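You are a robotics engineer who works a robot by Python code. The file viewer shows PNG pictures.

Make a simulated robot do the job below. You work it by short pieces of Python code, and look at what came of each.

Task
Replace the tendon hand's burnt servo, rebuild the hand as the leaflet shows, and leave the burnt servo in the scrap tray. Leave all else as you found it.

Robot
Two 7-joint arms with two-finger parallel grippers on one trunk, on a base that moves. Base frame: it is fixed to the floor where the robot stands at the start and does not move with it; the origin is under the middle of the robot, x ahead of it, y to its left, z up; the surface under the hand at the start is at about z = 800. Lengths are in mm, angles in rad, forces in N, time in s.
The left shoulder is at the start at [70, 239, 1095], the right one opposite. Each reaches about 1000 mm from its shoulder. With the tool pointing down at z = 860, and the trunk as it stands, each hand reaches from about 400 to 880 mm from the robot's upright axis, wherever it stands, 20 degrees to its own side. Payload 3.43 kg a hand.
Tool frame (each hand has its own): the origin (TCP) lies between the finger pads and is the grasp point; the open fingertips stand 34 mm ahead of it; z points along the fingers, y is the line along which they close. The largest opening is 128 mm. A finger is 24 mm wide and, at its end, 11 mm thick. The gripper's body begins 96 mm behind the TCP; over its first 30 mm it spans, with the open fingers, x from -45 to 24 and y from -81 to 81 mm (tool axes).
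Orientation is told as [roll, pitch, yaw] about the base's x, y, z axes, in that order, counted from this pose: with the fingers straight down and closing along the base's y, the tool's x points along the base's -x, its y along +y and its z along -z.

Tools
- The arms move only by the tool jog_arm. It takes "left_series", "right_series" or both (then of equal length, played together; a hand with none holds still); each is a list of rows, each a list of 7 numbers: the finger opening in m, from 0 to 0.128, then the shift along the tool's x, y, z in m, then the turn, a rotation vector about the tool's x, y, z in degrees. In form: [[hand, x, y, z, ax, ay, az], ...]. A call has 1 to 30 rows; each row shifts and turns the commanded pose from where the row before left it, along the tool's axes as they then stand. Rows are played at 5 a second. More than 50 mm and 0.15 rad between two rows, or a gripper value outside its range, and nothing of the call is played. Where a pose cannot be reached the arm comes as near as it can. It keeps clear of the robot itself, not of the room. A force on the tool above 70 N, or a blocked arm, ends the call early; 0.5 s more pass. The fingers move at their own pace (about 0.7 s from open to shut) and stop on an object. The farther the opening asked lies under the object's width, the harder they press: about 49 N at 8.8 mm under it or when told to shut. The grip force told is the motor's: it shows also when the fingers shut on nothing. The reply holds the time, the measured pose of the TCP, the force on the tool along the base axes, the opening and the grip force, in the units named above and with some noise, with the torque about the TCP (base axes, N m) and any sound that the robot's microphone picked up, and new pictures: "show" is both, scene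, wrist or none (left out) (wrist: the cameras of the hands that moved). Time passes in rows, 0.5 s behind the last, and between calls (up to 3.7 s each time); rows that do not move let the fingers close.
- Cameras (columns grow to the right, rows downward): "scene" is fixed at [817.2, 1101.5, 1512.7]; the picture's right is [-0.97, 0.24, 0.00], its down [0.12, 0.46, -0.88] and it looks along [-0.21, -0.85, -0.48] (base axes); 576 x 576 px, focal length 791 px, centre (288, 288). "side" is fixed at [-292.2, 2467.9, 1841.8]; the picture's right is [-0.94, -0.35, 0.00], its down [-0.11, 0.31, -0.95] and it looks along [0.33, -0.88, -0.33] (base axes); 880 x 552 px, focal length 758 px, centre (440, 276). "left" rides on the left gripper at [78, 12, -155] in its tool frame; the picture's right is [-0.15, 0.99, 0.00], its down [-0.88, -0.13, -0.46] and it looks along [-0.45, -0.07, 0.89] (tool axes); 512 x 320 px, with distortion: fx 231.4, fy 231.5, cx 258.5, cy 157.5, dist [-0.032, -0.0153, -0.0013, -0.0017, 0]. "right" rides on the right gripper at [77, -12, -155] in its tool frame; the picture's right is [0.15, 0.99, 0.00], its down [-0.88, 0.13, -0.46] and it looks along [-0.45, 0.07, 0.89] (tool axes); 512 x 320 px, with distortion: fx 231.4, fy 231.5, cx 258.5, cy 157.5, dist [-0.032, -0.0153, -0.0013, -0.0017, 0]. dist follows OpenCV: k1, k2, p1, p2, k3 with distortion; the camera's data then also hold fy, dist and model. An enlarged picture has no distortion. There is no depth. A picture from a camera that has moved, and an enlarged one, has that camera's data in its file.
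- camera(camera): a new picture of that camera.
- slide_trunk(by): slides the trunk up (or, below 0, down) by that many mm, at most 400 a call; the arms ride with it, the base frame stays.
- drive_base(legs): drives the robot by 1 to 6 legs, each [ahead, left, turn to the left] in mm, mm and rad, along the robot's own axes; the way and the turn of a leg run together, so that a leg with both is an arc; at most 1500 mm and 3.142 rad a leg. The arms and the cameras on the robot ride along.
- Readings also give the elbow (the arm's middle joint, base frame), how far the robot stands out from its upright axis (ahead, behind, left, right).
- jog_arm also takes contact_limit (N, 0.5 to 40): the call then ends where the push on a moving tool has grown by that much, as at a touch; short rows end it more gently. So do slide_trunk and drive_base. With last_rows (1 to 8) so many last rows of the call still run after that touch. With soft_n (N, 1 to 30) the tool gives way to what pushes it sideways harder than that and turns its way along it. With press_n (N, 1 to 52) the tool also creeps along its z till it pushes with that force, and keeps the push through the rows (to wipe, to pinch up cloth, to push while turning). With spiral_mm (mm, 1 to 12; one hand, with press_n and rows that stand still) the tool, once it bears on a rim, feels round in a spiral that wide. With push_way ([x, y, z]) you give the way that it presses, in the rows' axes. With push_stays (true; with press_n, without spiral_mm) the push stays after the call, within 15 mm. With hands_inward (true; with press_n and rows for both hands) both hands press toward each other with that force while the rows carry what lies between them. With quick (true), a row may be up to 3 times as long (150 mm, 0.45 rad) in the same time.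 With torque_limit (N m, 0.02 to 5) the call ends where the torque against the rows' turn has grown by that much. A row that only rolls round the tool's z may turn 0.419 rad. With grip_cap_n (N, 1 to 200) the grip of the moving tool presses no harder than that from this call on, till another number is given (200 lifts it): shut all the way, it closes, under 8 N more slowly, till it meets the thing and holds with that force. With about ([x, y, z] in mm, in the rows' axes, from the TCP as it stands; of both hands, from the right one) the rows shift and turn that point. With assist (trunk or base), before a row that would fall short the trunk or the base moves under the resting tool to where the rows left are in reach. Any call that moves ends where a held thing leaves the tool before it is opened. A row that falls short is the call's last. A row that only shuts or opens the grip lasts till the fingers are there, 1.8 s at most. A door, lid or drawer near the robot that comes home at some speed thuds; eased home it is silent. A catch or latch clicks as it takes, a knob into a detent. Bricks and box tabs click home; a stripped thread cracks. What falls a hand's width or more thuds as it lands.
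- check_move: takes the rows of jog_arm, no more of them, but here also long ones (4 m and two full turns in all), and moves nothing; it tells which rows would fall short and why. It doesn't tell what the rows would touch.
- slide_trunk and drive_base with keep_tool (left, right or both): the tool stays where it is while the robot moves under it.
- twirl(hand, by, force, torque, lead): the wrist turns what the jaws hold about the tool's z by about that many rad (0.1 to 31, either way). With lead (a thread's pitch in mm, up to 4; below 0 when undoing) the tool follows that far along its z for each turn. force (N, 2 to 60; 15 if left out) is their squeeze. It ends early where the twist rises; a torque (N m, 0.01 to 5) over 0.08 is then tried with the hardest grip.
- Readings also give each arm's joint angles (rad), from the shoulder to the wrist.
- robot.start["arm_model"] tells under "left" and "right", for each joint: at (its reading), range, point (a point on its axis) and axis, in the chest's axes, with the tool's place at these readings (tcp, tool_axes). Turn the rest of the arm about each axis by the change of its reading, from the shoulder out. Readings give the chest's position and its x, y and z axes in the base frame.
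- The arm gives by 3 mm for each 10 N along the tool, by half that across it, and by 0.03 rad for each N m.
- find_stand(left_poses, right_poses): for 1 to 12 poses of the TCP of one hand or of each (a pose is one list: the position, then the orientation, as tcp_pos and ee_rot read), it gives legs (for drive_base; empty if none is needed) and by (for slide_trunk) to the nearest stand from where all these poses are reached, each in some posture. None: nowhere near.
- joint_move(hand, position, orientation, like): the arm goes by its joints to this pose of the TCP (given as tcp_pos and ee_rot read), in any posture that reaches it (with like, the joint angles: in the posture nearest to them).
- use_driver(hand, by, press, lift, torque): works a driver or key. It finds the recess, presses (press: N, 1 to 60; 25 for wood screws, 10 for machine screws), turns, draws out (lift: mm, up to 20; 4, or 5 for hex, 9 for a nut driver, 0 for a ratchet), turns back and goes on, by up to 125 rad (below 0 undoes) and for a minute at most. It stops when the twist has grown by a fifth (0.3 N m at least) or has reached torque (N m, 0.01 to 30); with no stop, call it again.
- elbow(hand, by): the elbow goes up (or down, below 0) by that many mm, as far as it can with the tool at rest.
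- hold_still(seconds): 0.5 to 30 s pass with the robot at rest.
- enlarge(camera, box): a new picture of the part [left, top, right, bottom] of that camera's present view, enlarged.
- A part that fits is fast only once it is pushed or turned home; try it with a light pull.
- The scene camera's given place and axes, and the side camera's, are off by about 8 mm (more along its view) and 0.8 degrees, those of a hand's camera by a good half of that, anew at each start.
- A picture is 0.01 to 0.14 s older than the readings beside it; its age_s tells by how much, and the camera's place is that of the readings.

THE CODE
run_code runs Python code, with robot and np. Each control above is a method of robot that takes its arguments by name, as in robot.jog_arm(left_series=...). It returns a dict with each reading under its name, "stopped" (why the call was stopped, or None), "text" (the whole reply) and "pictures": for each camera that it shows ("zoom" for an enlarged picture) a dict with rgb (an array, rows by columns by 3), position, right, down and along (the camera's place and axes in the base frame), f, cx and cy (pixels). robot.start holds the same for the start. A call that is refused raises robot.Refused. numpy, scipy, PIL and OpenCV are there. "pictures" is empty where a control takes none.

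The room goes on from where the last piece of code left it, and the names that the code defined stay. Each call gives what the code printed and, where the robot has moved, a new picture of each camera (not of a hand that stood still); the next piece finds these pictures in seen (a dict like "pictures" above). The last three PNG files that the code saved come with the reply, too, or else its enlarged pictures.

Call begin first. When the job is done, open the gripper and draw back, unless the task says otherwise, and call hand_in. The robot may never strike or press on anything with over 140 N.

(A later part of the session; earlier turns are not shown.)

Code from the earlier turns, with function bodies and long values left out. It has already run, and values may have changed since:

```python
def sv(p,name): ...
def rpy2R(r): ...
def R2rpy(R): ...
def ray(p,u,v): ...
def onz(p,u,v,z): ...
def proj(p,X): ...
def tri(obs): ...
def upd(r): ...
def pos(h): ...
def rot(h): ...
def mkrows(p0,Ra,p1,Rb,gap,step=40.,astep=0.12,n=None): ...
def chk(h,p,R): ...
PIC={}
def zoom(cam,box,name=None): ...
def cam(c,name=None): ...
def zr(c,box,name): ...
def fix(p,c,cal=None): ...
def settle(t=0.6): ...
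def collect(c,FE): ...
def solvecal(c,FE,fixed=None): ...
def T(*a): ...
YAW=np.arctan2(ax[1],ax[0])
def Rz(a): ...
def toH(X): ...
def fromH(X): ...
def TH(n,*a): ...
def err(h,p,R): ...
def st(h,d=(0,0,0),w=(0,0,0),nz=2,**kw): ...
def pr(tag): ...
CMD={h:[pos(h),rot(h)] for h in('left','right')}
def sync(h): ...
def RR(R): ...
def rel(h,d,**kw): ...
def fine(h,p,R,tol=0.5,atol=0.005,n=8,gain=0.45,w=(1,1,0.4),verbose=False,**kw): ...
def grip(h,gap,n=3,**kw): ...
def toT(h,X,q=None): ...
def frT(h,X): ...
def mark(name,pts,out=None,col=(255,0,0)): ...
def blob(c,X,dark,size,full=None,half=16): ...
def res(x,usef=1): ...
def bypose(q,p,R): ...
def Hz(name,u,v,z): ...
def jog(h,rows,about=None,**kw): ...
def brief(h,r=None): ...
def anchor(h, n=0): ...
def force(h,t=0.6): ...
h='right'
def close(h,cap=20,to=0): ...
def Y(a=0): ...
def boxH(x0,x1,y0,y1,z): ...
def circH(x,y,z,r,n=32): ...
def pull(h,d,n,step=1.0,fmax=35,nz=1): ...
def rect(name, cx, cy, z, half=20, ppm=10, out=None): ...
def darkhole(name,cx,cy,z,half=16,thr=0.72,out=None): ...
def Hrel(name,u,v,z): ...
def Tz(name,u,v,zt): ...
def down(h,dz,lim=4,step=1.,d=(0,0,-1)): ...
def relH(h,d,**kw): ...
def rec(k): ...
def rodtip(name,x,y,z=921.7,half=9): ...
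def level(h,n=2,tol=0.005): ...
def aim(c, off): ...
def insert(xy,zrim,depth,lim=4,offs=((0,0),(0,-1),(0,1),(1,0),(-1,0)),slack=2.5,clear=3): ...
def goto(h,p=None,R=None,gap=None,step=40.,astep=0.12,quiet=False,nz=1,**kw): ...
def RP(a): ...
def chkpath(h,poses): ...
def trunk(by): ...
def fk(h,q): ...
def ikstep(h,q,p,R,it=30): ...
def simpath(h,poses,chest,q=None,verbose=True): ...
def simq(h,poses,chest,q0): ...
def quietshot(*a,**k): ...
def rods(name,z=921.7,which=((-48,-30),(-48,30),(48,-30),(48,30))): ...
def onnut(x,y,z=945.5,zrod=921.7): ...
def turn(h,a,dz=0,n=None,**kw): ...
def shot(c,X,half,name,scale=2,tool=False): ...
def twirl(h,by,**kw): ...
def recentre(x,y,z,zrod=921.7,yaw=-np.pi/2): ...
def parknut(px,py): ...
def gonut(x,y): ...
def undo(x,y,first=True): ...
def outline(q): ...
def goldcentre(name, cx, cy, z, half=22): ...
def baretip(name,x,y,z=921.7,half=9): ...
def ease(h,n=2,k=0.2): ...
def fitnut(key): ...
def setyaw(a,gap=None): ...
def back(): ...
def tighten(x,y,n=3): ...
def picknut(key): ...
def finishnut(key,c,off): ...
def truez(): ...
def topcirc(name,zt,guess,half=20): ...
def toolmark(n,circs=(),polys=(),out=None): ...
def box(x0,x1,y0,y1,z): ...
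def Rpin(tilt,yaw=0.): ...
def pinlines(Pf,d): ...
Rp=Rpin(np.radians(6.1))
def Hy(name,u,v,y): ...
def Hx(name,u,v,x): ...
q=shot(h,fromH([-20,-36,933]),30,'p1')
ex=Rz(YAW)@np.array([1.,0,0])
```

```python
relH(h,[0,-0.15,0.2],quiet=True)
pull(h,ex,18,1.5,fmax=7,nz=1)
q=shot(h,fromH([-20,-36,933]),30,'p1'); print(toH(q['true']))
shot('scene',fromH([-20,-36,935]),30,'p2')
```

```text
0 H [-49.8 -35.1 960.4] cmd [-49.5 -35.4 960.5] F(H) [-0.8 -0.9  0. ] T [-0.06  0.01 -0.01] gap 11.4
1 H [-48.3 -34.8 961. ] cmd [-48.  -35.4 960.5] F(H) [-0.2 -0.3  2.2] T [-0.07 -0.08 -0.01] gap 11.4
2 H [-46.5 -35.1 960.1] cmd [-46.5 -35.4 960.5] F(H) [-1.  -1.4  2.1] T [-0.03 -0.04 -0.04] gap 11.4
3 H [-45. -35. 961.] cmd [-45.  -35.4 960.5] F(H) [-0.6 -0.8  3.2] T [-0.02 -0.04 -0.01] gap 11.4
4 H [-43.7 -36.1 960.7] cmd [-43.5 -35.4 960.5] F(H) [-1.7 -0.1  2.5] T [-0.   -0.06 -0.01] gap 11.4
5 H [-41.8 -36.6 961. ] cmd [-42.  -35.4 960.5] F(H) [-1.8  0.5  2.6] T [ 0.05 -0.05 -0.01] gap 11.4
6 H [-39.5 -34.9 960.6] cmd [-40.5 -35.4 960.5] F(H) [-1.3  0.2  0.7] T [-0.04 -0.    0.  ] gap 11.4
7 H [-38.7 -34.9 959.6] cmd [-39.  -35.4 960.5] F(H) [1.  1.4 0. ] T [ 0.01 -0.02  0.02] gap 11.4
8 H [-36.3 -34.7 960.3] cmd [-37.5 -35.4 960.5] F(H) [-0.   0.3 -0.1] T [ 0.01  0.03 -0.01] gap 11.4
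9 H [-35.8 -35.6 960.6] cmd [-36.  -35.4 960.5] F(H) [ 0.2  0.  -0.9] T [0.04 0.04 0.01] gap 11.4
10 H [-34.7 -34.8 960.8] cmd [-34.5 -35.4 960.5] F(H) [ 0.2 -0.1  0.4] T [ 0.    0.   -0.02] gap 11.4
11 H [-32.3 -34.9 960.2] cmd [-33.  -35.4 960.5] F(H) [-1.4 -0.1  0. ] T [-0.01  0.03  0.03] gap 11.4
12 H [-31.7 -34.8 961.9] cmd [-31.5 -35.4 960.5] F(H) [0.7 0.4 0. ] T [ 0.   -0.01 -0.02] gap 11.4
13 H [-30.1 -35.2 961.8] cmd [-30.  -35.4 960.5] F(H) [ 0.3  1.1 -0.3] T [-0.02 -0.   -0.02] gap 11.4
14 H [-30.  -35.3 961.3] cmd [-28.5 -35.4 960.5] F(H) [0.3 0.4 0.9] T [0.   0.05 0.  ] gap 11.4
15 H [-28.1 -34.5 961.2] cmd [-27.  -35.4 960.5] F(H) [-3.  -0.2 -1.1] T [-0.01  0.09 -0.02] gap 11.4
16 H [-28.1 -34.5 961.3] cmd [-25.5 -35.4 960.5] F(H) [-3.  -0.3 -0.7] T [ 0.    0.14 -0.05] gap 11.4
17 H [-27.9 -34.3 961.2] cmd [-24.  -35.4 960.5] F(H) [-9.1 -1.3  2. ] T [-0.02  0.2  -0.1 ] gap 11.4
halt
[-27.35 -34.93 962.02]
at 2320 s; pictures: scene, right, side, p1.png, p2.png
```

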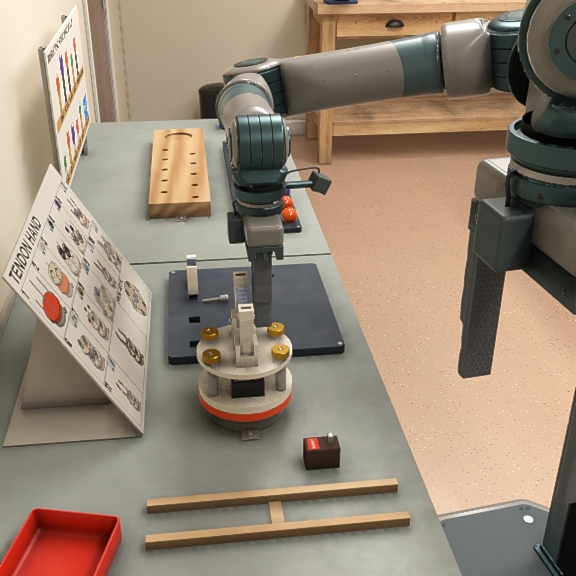

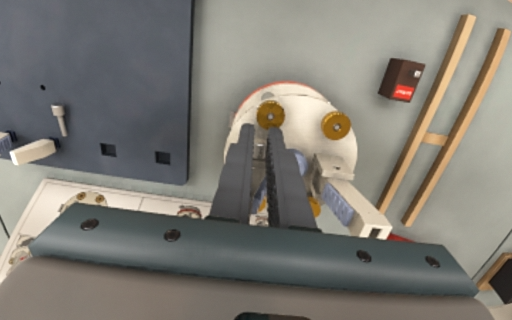

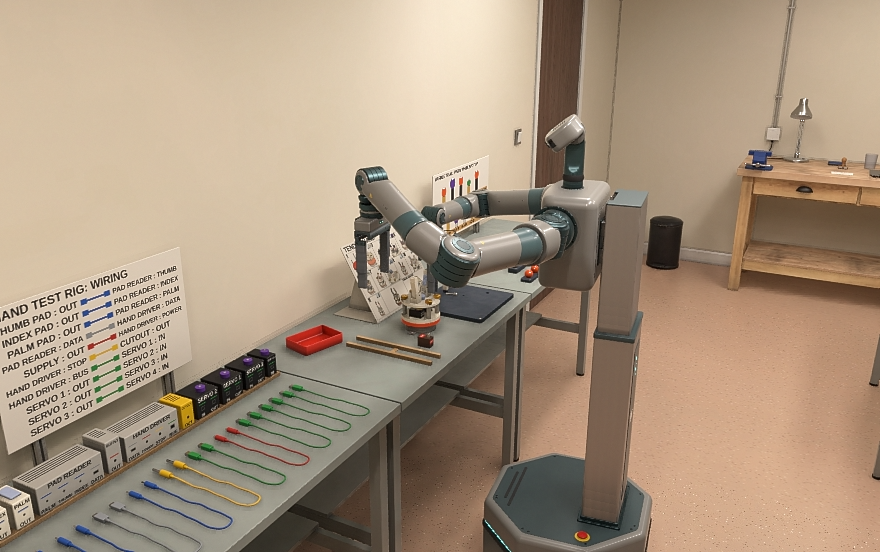

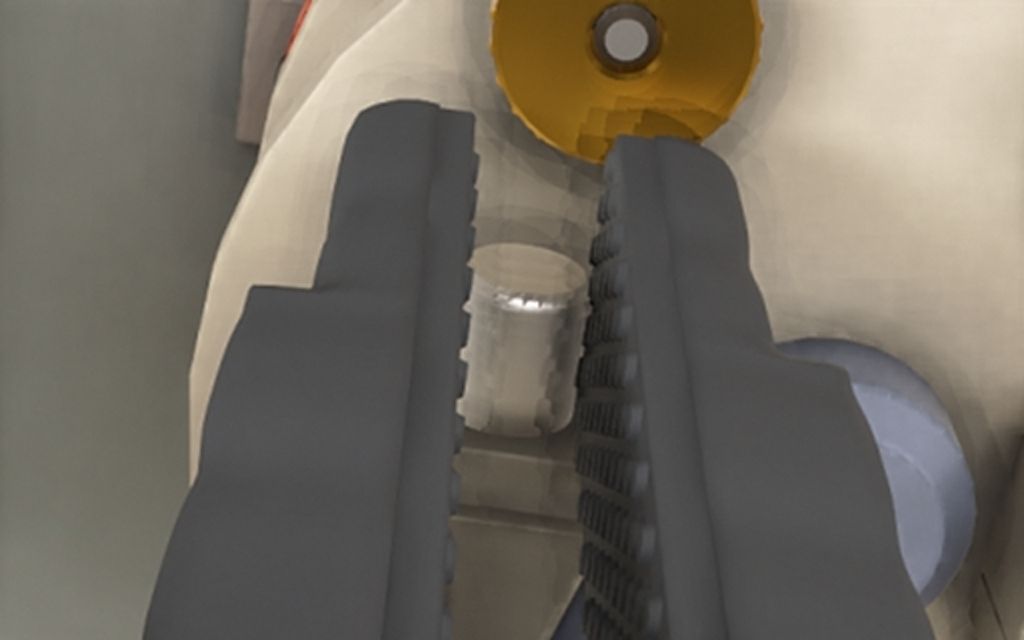

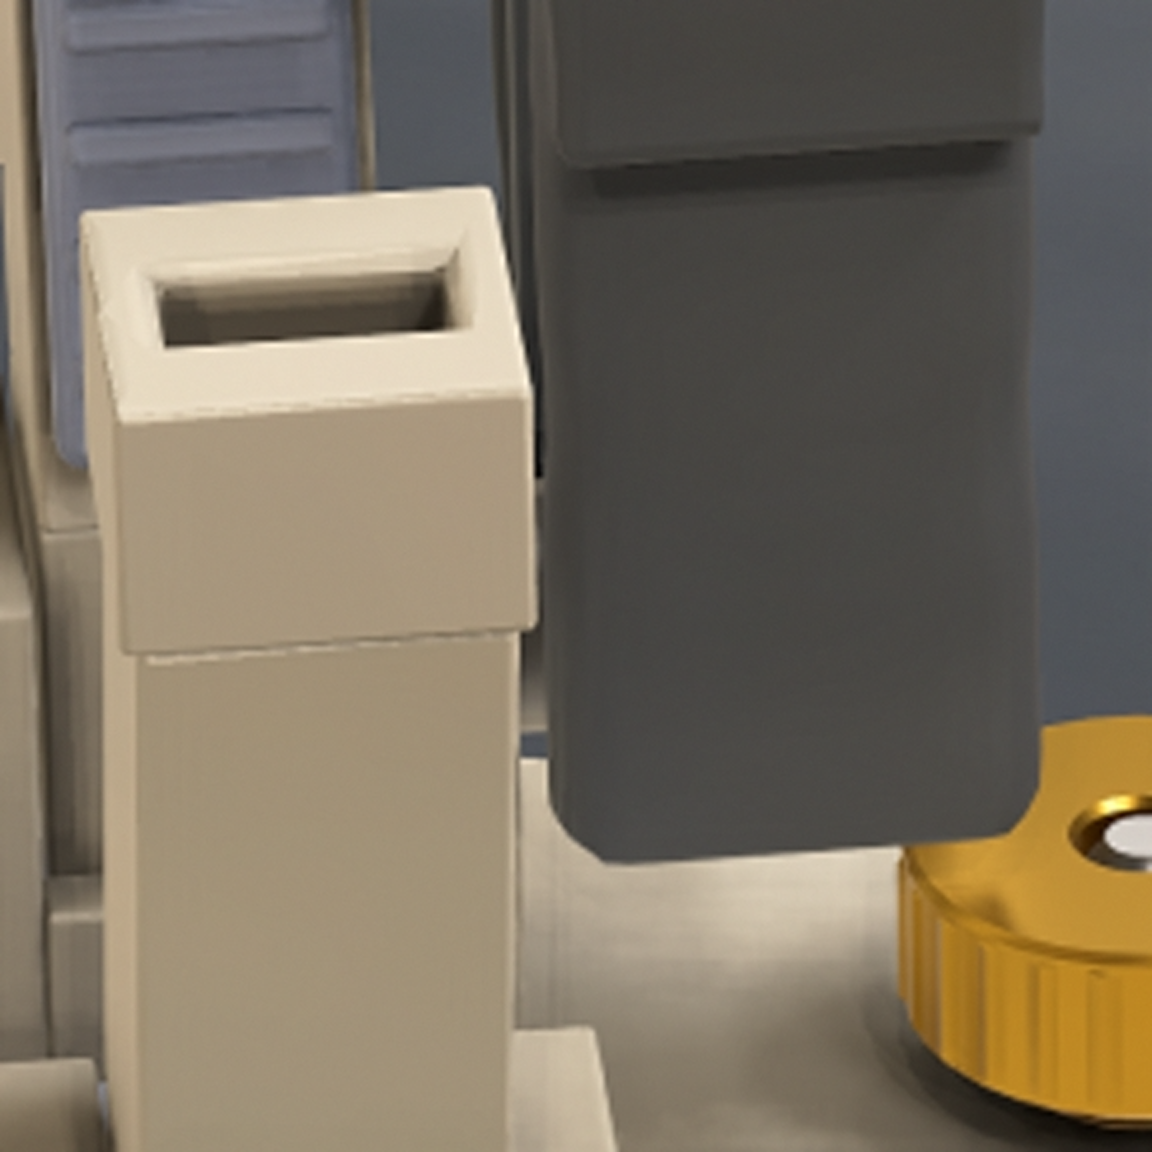

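```python
relH(h,[-3.0,0,0],nz=2); print(force(h))
grip(h,24,4)
relH(h,[-3,0,0],quiet=True)
relH(h,[-12,0,30],step=5,contact_limit=4,nz=2)
shot('scene',fromH([-10,-36,935]),35,'p2')
print(toH(CMD[h][0]))
q=shot(h,fromH([-20,-36,933]),30,'p1'); print(toH(q['true']))
```

```text
r H [-28.  -34.4 961.1] cmd [-27.  -35.4 960.5] rpy [0.001, 0.002, -0.116] F [-4.4, 0.8, -0.5] T [0.01, 0.17, 0.0] gap 11.4 gf 38.4 
[-5.59  0.22 -0.27]
r H [-25.4 -34.1 961.1] cmd [-27.  -35.4 960.5] rpy [-0.004, 0.005, -0.118] F [0.1, -0.3, -1.0] T [0.02, -0.01, 0.03] gap 24.5 gf 0.0 
r H [-42.1 -36.1 991.1] cmd [-42.  -35.4 990.5] rpy [0.004, -0.002, -0.116] F [0.4, -0.4, -0.5] T [0.0, -0.02, 0.0] gap 24.5 gf 0.1 
[-42.   -35.35 990.5 ]
[-42.18 -36.04 991.3 ]
at 2326 s; pictures: scene, right, side, p2.png, p1.png
```

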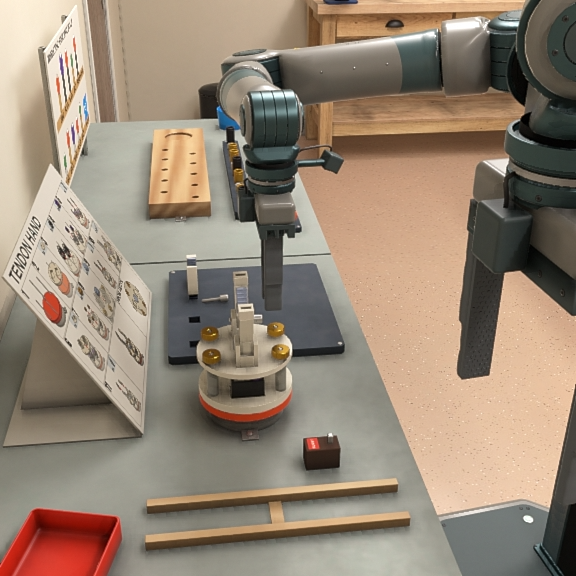

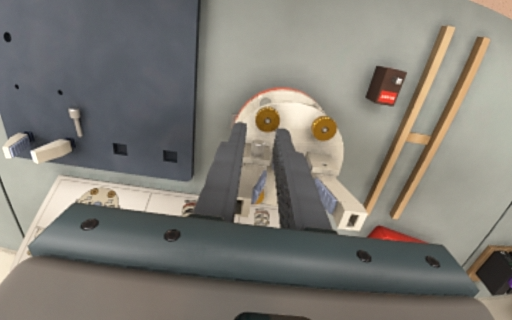

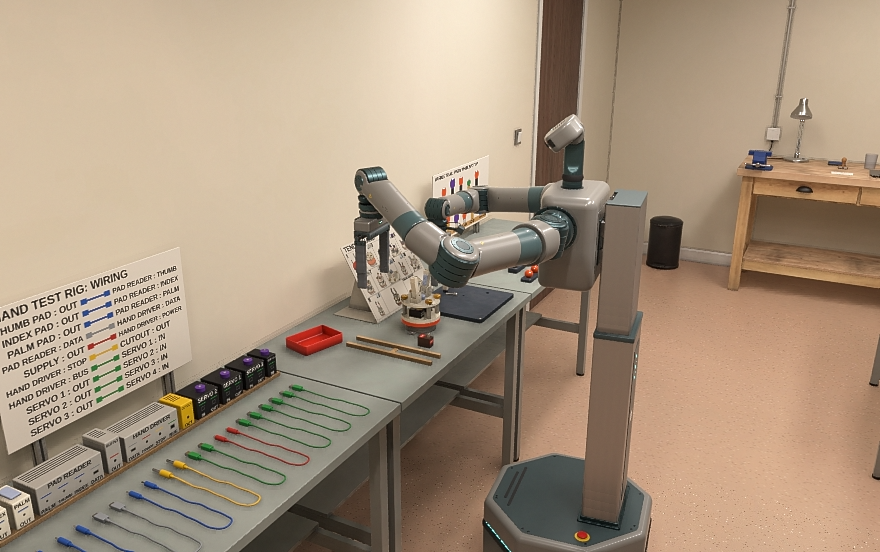

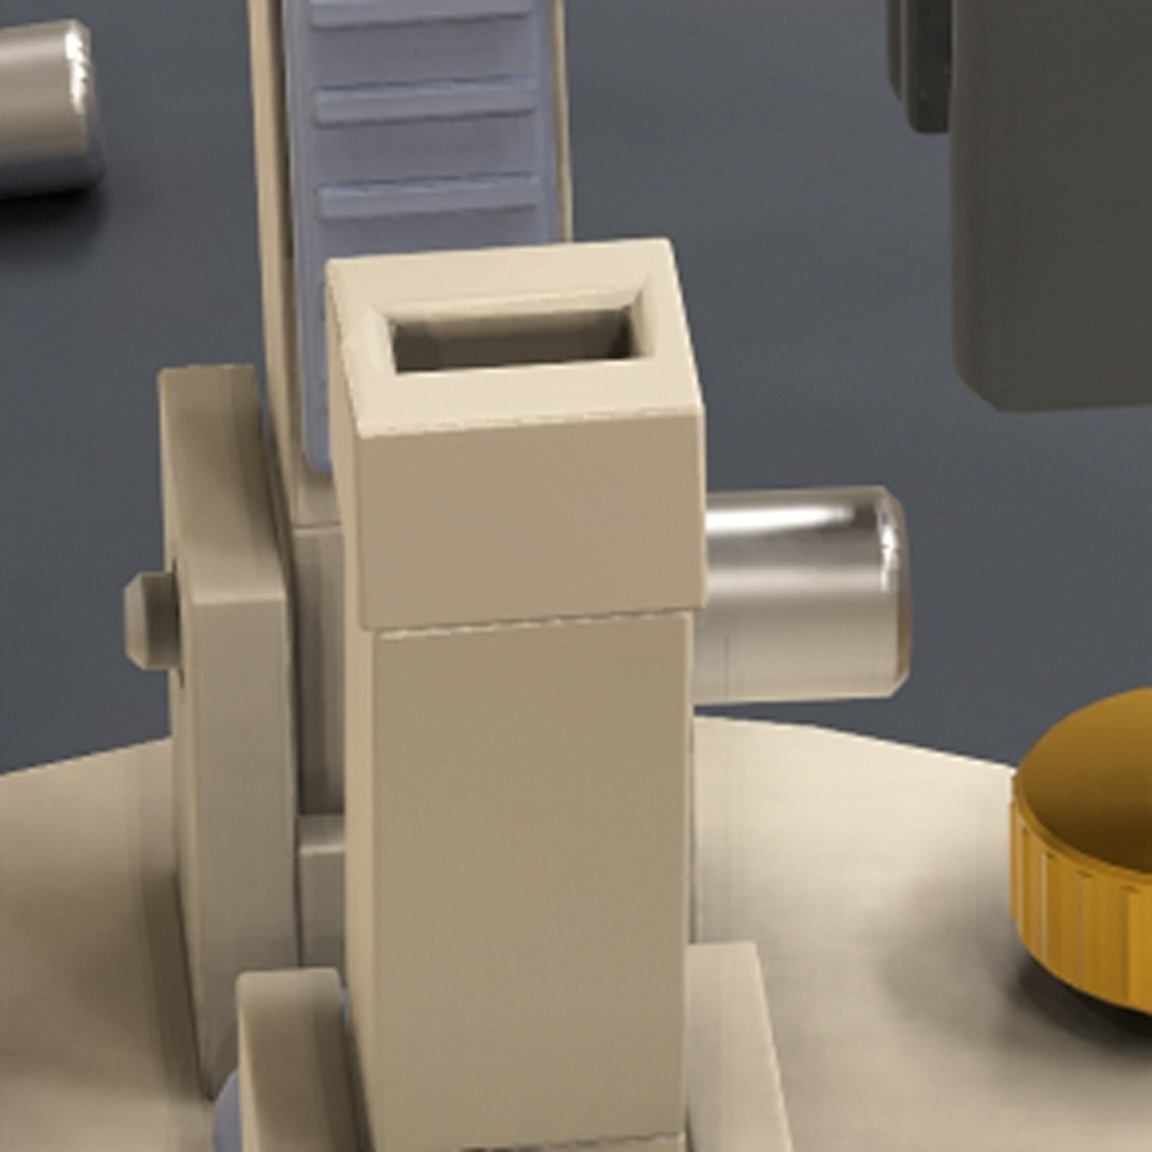

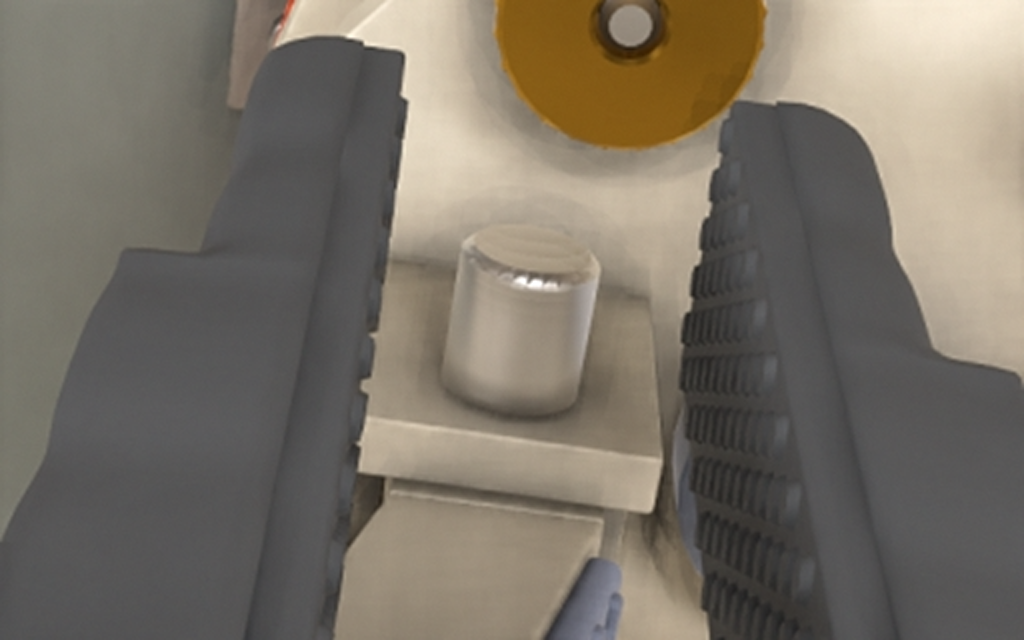

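```python
print('now',Hy('p2',890,591,-36),Hy('p2',909,590,-36),'ref',Hy('sc_pinL36c',105,162,-36),Hy('sc_pinL36c',114,162,-36))
goto(h,fromH([-75,-36,1000]),gap=26,quiet=True)
goto(h,fromH([-60,-200,1000]),quiet=True)
goto(h,fromH([2,-300,970]),Y(0),quiet=True)
goto(h,fromH([2,-300,910]),step=15,nz=2); print(level(h))
q=shot(h,fromH([22,-300,820]),35,'p1'); print(toH(q['true']))
mark('p1',pinlines(fromH([18,-301,821.9]),Rp@[-1,0,0]),out='m1')
```

```text
now [-28.66 -36.   933.25] [-29.84 -36.   933.24] ref [-28.92 -36.   933.37] [-30.43 -36.   933.26]
r H [   2.4 -300.8  909.8] cmd [   2. -300.  910.] rpy [0.0, -0.001, -0.117] F [-0.1, -0.5, 0.3] T [0.02, -0.01, 0.03] gap 26.3 gf 0.1 
[0. 0. 0.]
[   2.73 -301.16  910.29]
at 2331 s; pictures: scene, right, side, p1.png, m1.png
```

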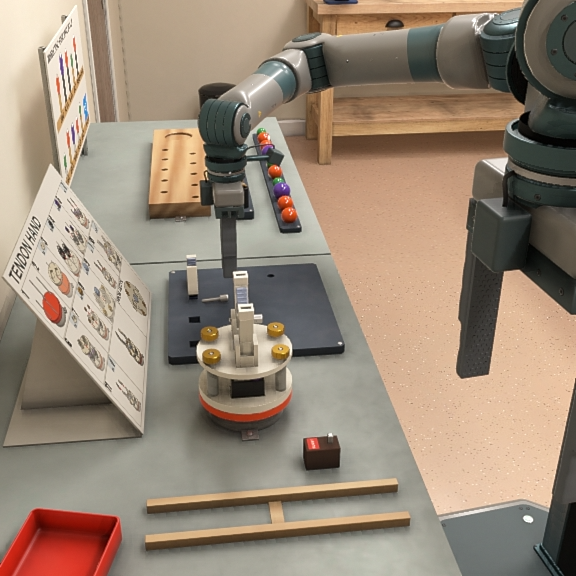

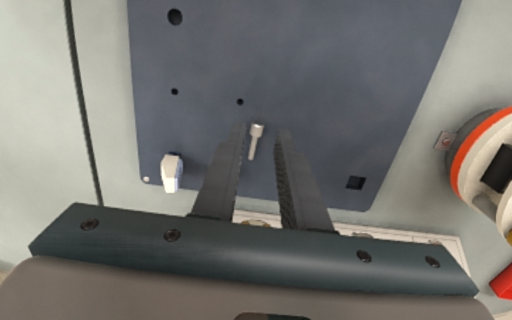

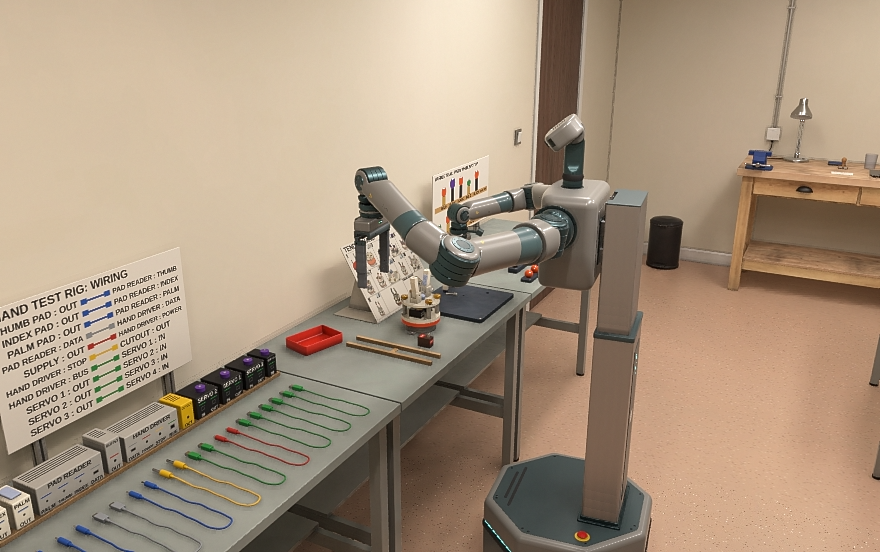

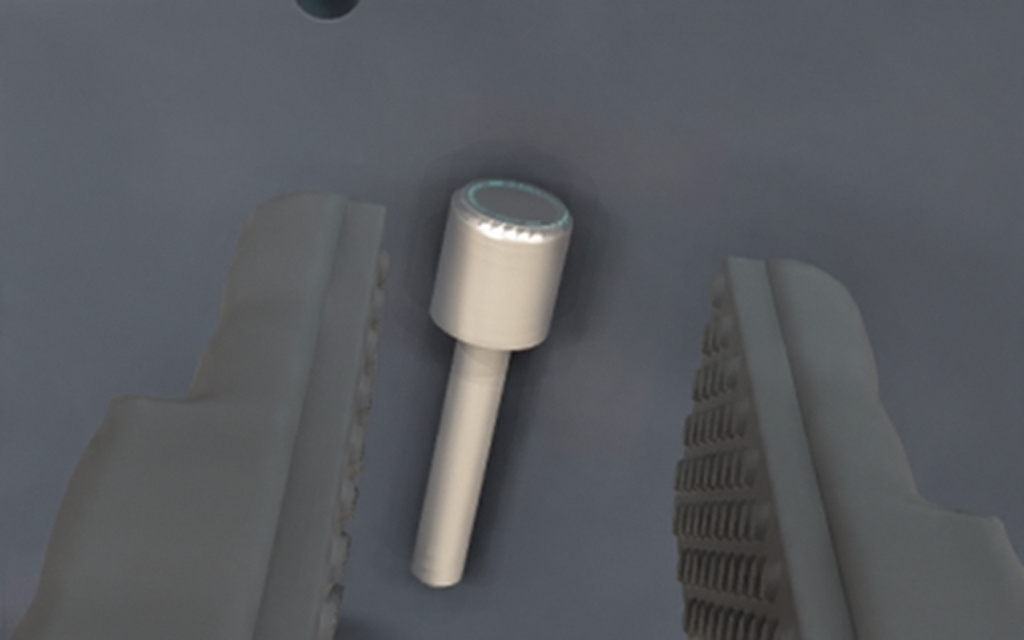

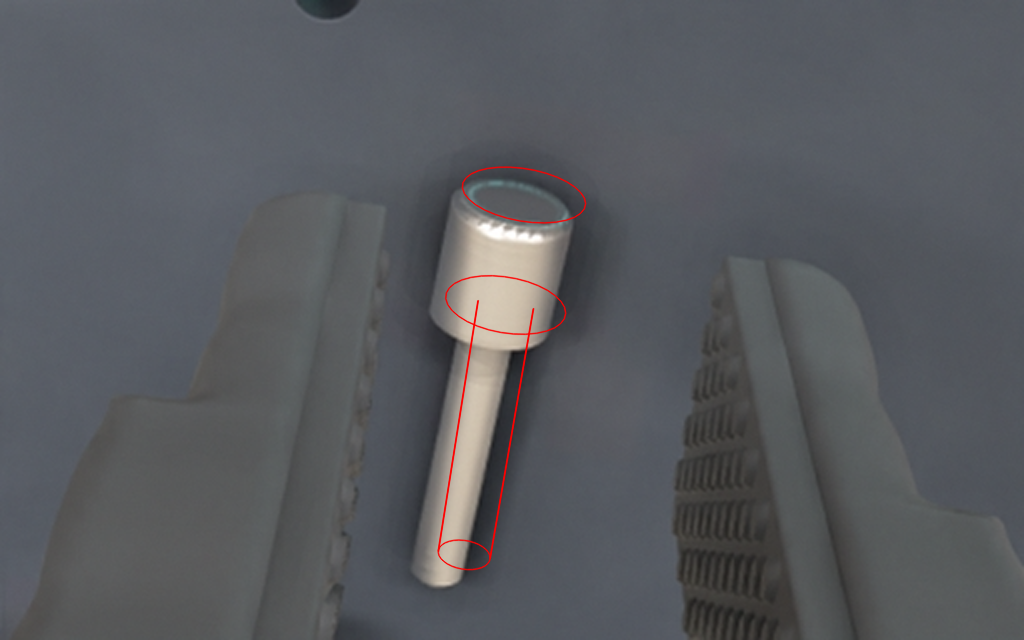

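```python
A=Hz('p1',513,210,823.3);B=Hz('p1',490,321,821.9);C=Hz('p1',438,571,818.4); print(A,B,C)
yw=np.arctan2((C-B)[1],(C-B)[0]); print(np.degrees(yw))
Rp=Rpin(np.radians(6.1),yw); OFFP=np.array([-14.0,0,27.6])
tgt=fromH(B)-Rp@OFFP; print(toH(tgt))
goto(h,tgt+[0,0,25],Rp,step=10,nz=2); print(level(h))
goto(h,tgt+[0,0,6],Rp,step=4,nz=2,contact_limit=3)
q=shot(h,[-15,0,28],32,'p1',tool=True); print(toH(q['true']))
p,R=q['tcp']['right']; mark('p1',pinlines(p+R@OFFP-[0,0,p[2]-tgt[2]],R@[-1,0,0]))
```

```text
[   6.97 -301.83  823.3 ] [  20.19 -302.34  821.9 ] [  52.94 -303.62  818.4 ]
-2.2365287051771463
[   9.21 -301.91  850.83]
r H [   8.2 -302.9  875.7] cmd [   9.2 -301.9  875.8] rpy [0.002, 0.108, -0.154] F [0.6, -0.4, 0.0] T [0.02, 0.01, -0.03] gap 26.3 gf 0.1 
[-0. -0. -0.]
r H [   7.4 -302.   857. ] cmd [   9.2 -301.9  856.8] rpy [0.001, 0.106, -0.155] F [-0.1, -0.2, 0.5] T [-0.03, 0.0, 0.0] gap 26.3 gf 0.2 
[   7.81 -302.23  857.19]
at 2334 s; pictures: scene, right, side, p1.png
```

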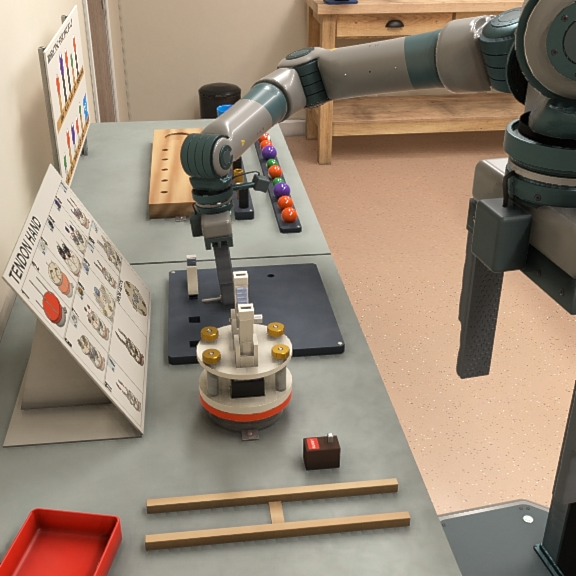

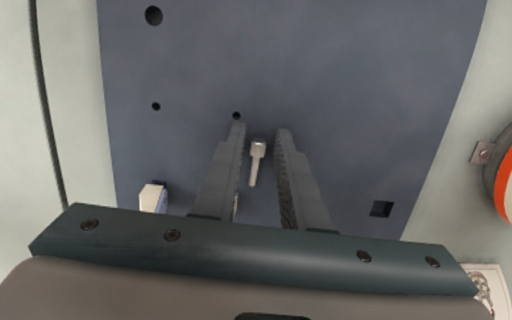

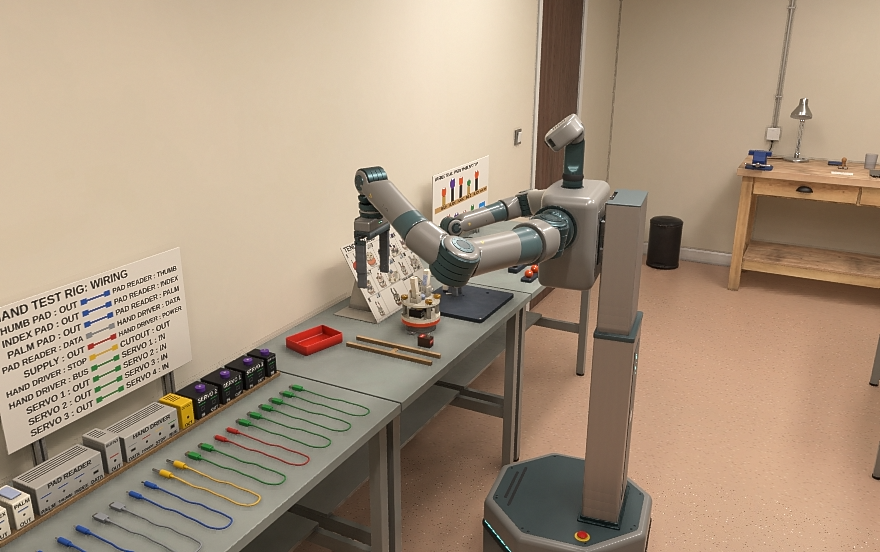

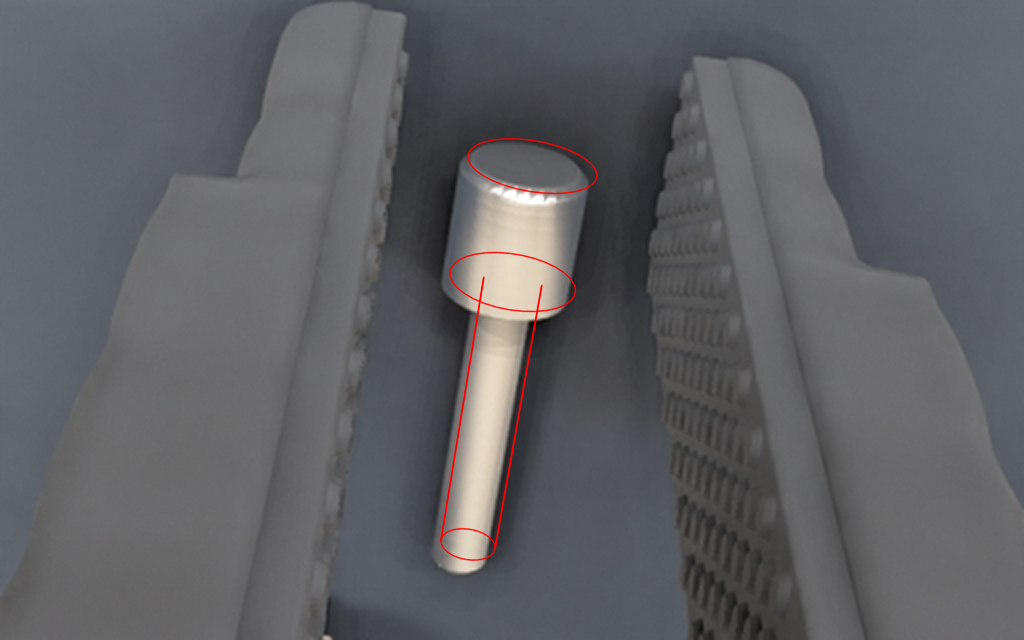

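```python
relH(h,[0.7,-0.5,0],quiet=True,nz=2)
z=truez()
down(h,z-851.4,lim=2.5,step=1)
print(force(h), truez())
close(h,40); print(force(h))
rel(h,[0,0,25],step=4,nz=2)
goto(h,CMD[h][0]+[0,0,70],Y(0),step=10,nz=2); print(level(h))
q=shot(h,[-20,0,28],32,'p1',tool=True); p,R=q['tcp']['right']; mark('p1',pinlines(p+R@OFFP,R@[-1,0,0]))
shot('scene',frT(h,[-15,0,28]),35,'p2')
```

```text
r H [   9.8 -303.8  852.5] cmd [   9.9 -302.4  850.4] rpy [0.001, 0.106, -0.155] F [0.2, 0.0, -0.1] T [0.0, 0.02, 0.02] gap 26.3 gf 0.0 
[0.31 0.26 0.27] 853.1918035304432
r H [   9.8 -302.8  851. ] cmd [   9.9 -302.4  850.4] rpy [0.002, 0.108, -0.154] F [0.5, -0.2, 0.3] T [0.02, 0.0, -0.02] gap 11.4 gf 36.1 
[ 0.25 -0.04  0.18]
r H [   9.7 -301.2  875.4] cmd [   9.9 -302.4  875.4] rpy [0.002, 0.108, -0.154] F [0.4, -0.4, 0.1] T [-0.02, 0.0, 0.02] gap 11.4 gf 35.9 
r H [   9.1 -304.   946.1] cmd [   9.9 -302.4  945.4] rpy [0.001, 0.001, -0.121] F [0.3, 0.2, -0.3] T [-0.01, 0.01, -0.02] gap 11.4 gf 36.1 
[-0. -0.  0.]
at 2344 s; pictures: scene, right, side, p1.png, p2.png
```

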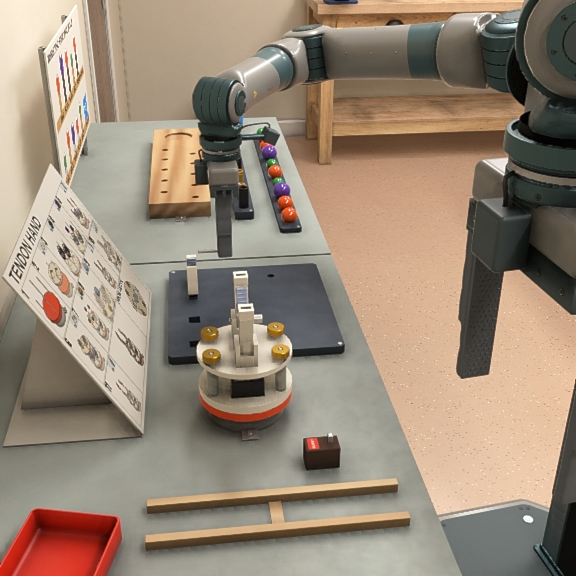

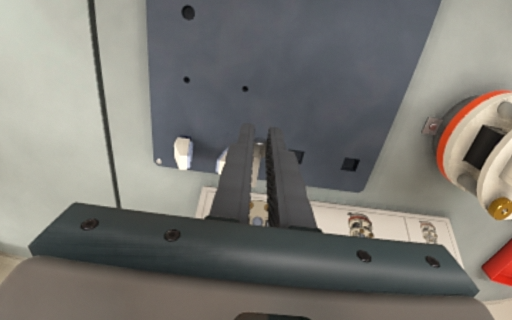

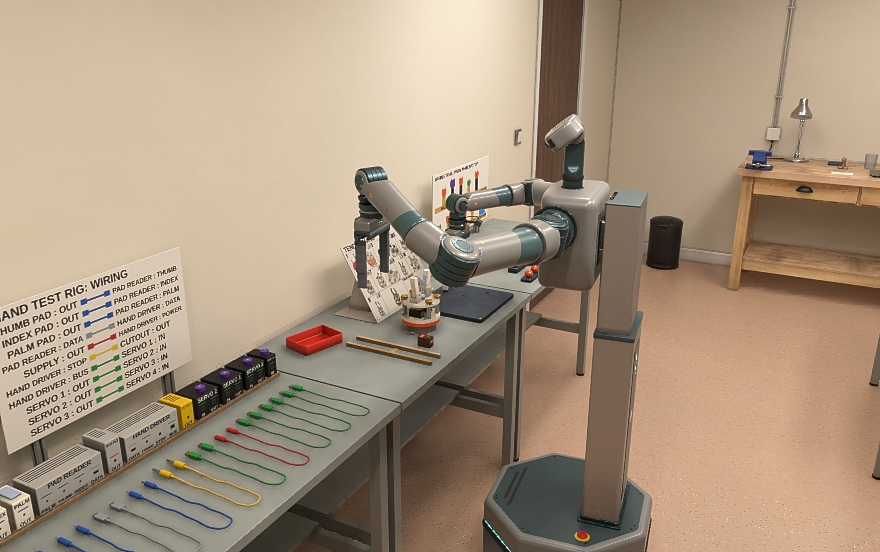

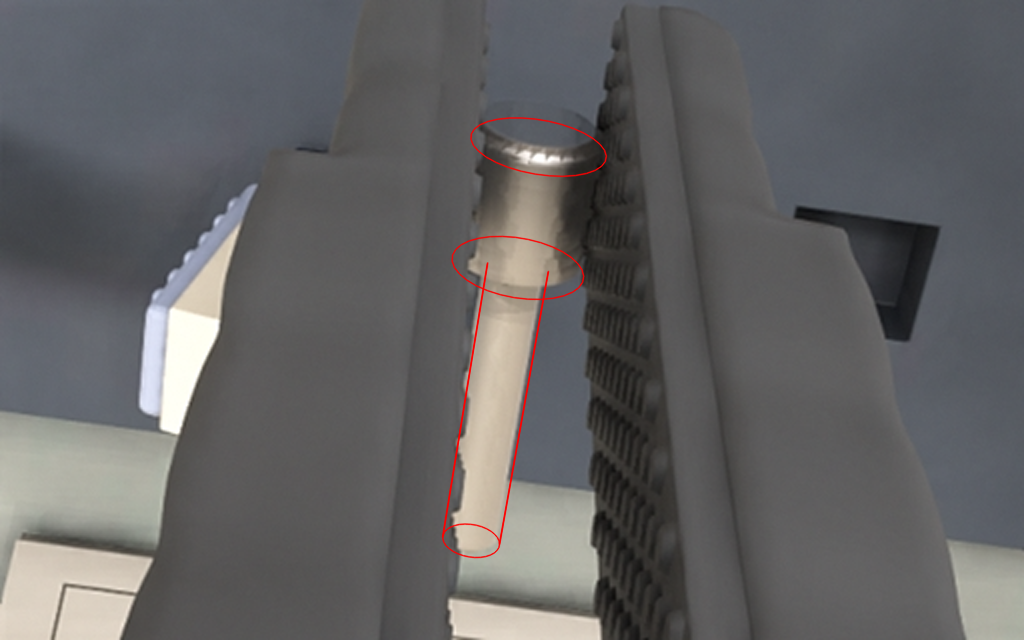

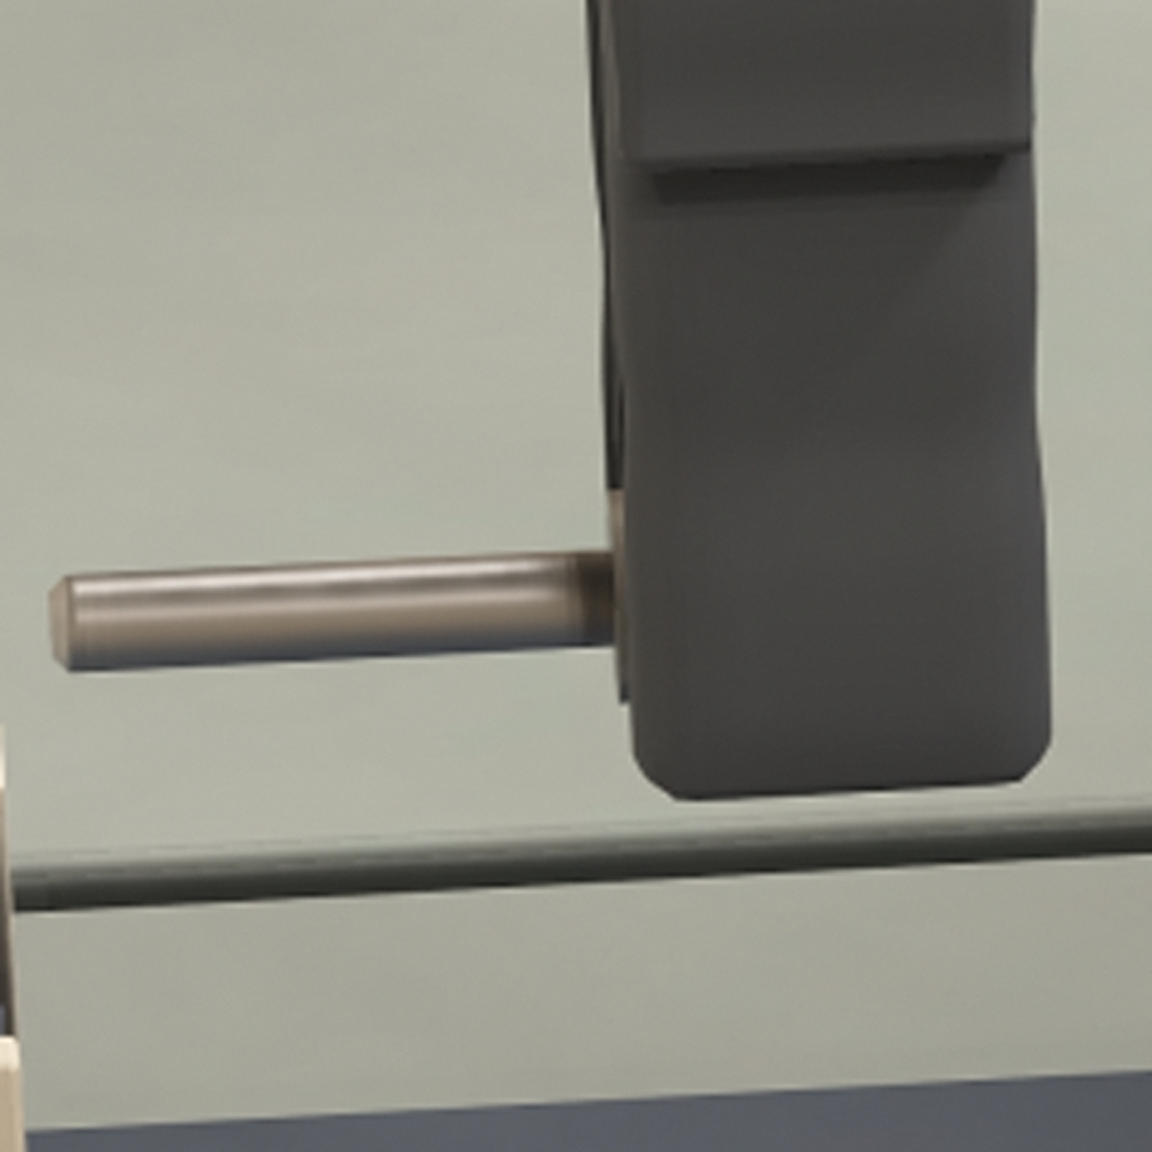

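```python
goto(h,fromH([-40,-250,995]),quiet=True)
goto(h,fromH([-90,-150,995]),quiet=True)
goto(h,fromH([-90,37,995]),Y(0),quiet=True)
goto(h,fromH([-74,37,985]),step=10,quiet=True,nz=2)
goto(h,fromH([-68,37,961]),step=6,nz=2,contact_limit=3); print(level(h))
q=shot(h,fromH([-22,36,933]),30,'p1'); print(toH(q['true']))
shot('scene',fromH([-32,36,935]),30,'p2')
```

```text
r H [-69.   39.2 961.6] cmd [-68.  37. 961.] rpy [0.0, 0.001, -0.121] F [0.1, 0.1, 0.6] T [0.0, -0.01, 0.0] gap 11.4 gf 36.0 
[-0. -0.  0.]
[-69.34  38.33 962.16]
at 2350 s; pictures: scene, right, side, p1.png, p2.png
```

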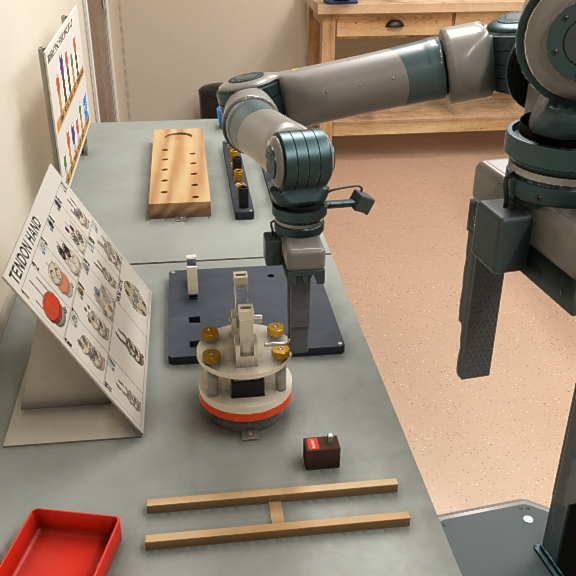

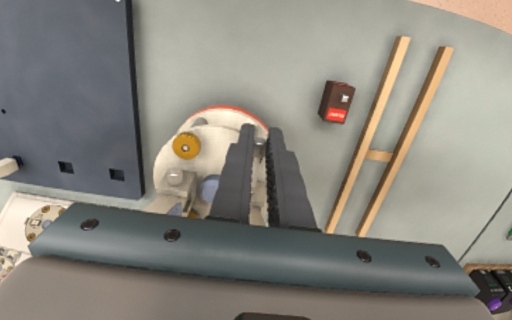

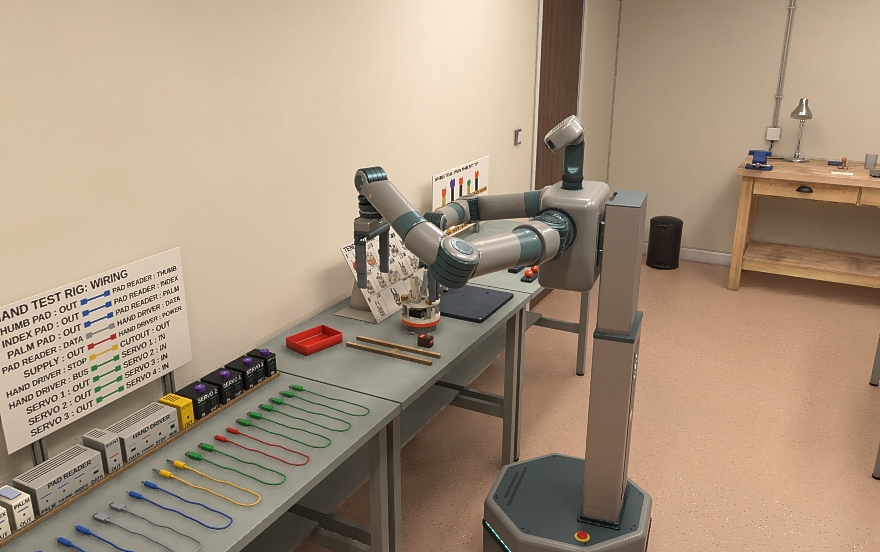

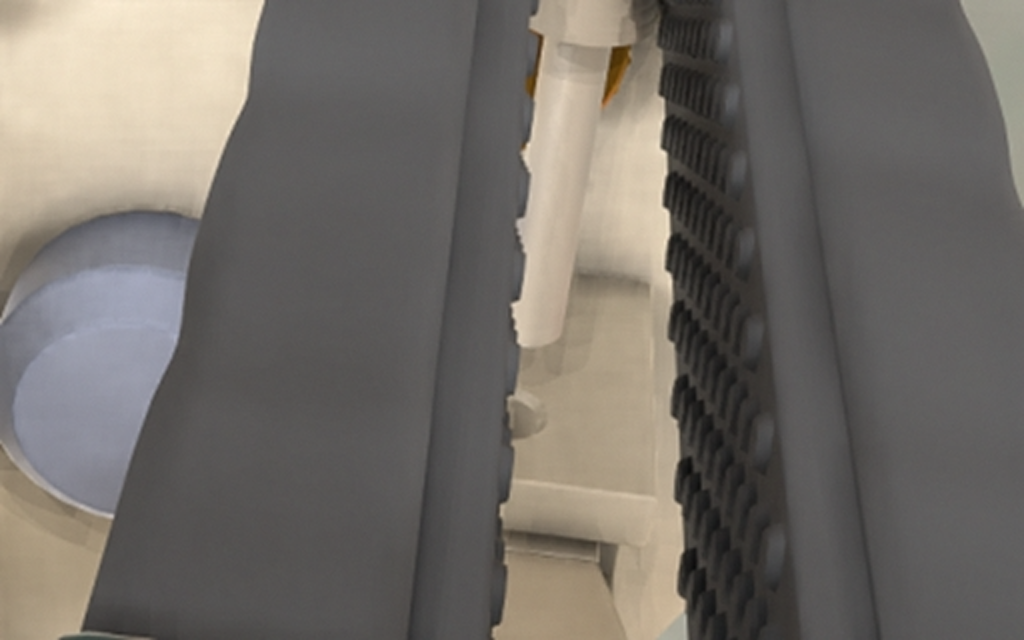

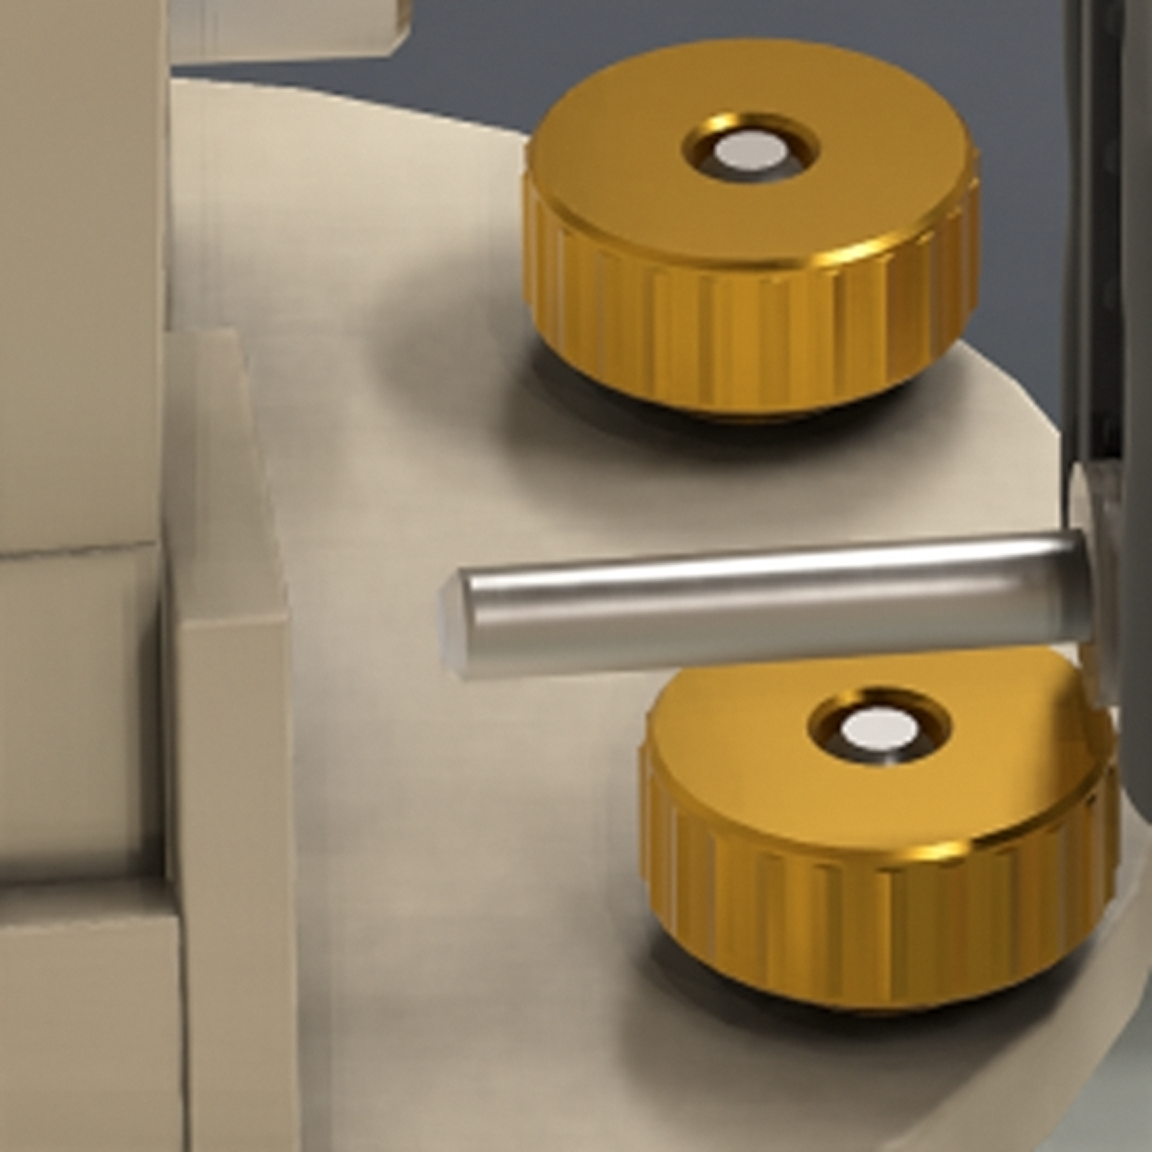

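```python
print('now',Hy('p2',468,623,36),Hy('p2',1070,586,36),'rod',Hy('p2',880,729,30))
print('hole edge',Hz('p1',546,414,933),'pin edge',Hz('p1',562,333,933.5),Hz('p1',611,48,933.5),'knuckle corner',Hz('p1',656,497,943))
```

```text
now [-25.46  36.   933.82] [-57.3   36.   933.74] rod [-48.01  30.   921.73]
hole edge [-11.72  39.48 933.  ] pin edge [-21.46  39.63 933.5 ] [-51.69  39.62 933.5 ] knuckle corner [-11.3   49.94 943.  ]
at 2350 s; pictures: none, as the robot has not moved
```

```python
relH(h,[6,-0.5,-0.45],step=2,nz=2,contact_limit=3)
shot('scene',fromH([-27,36,935]),30,'p2')
q=shot(h,fromH([-20,36,933]),30,'p1'); print(toH(q['true']))
```

```text
r H [-62.2  37.5 961.9] cmd [-62.   36.5 960.5] rpy [0.0, 0.0, -0.12] F [0.0, 0.1, 0.6] T [-0.03, 0.0, 0.01] gap 11.4 gf 35.9 
[-62.67  37.48 961.75]
at 2352 s; pictures: scene, right, side, p2.png, p1.png
```

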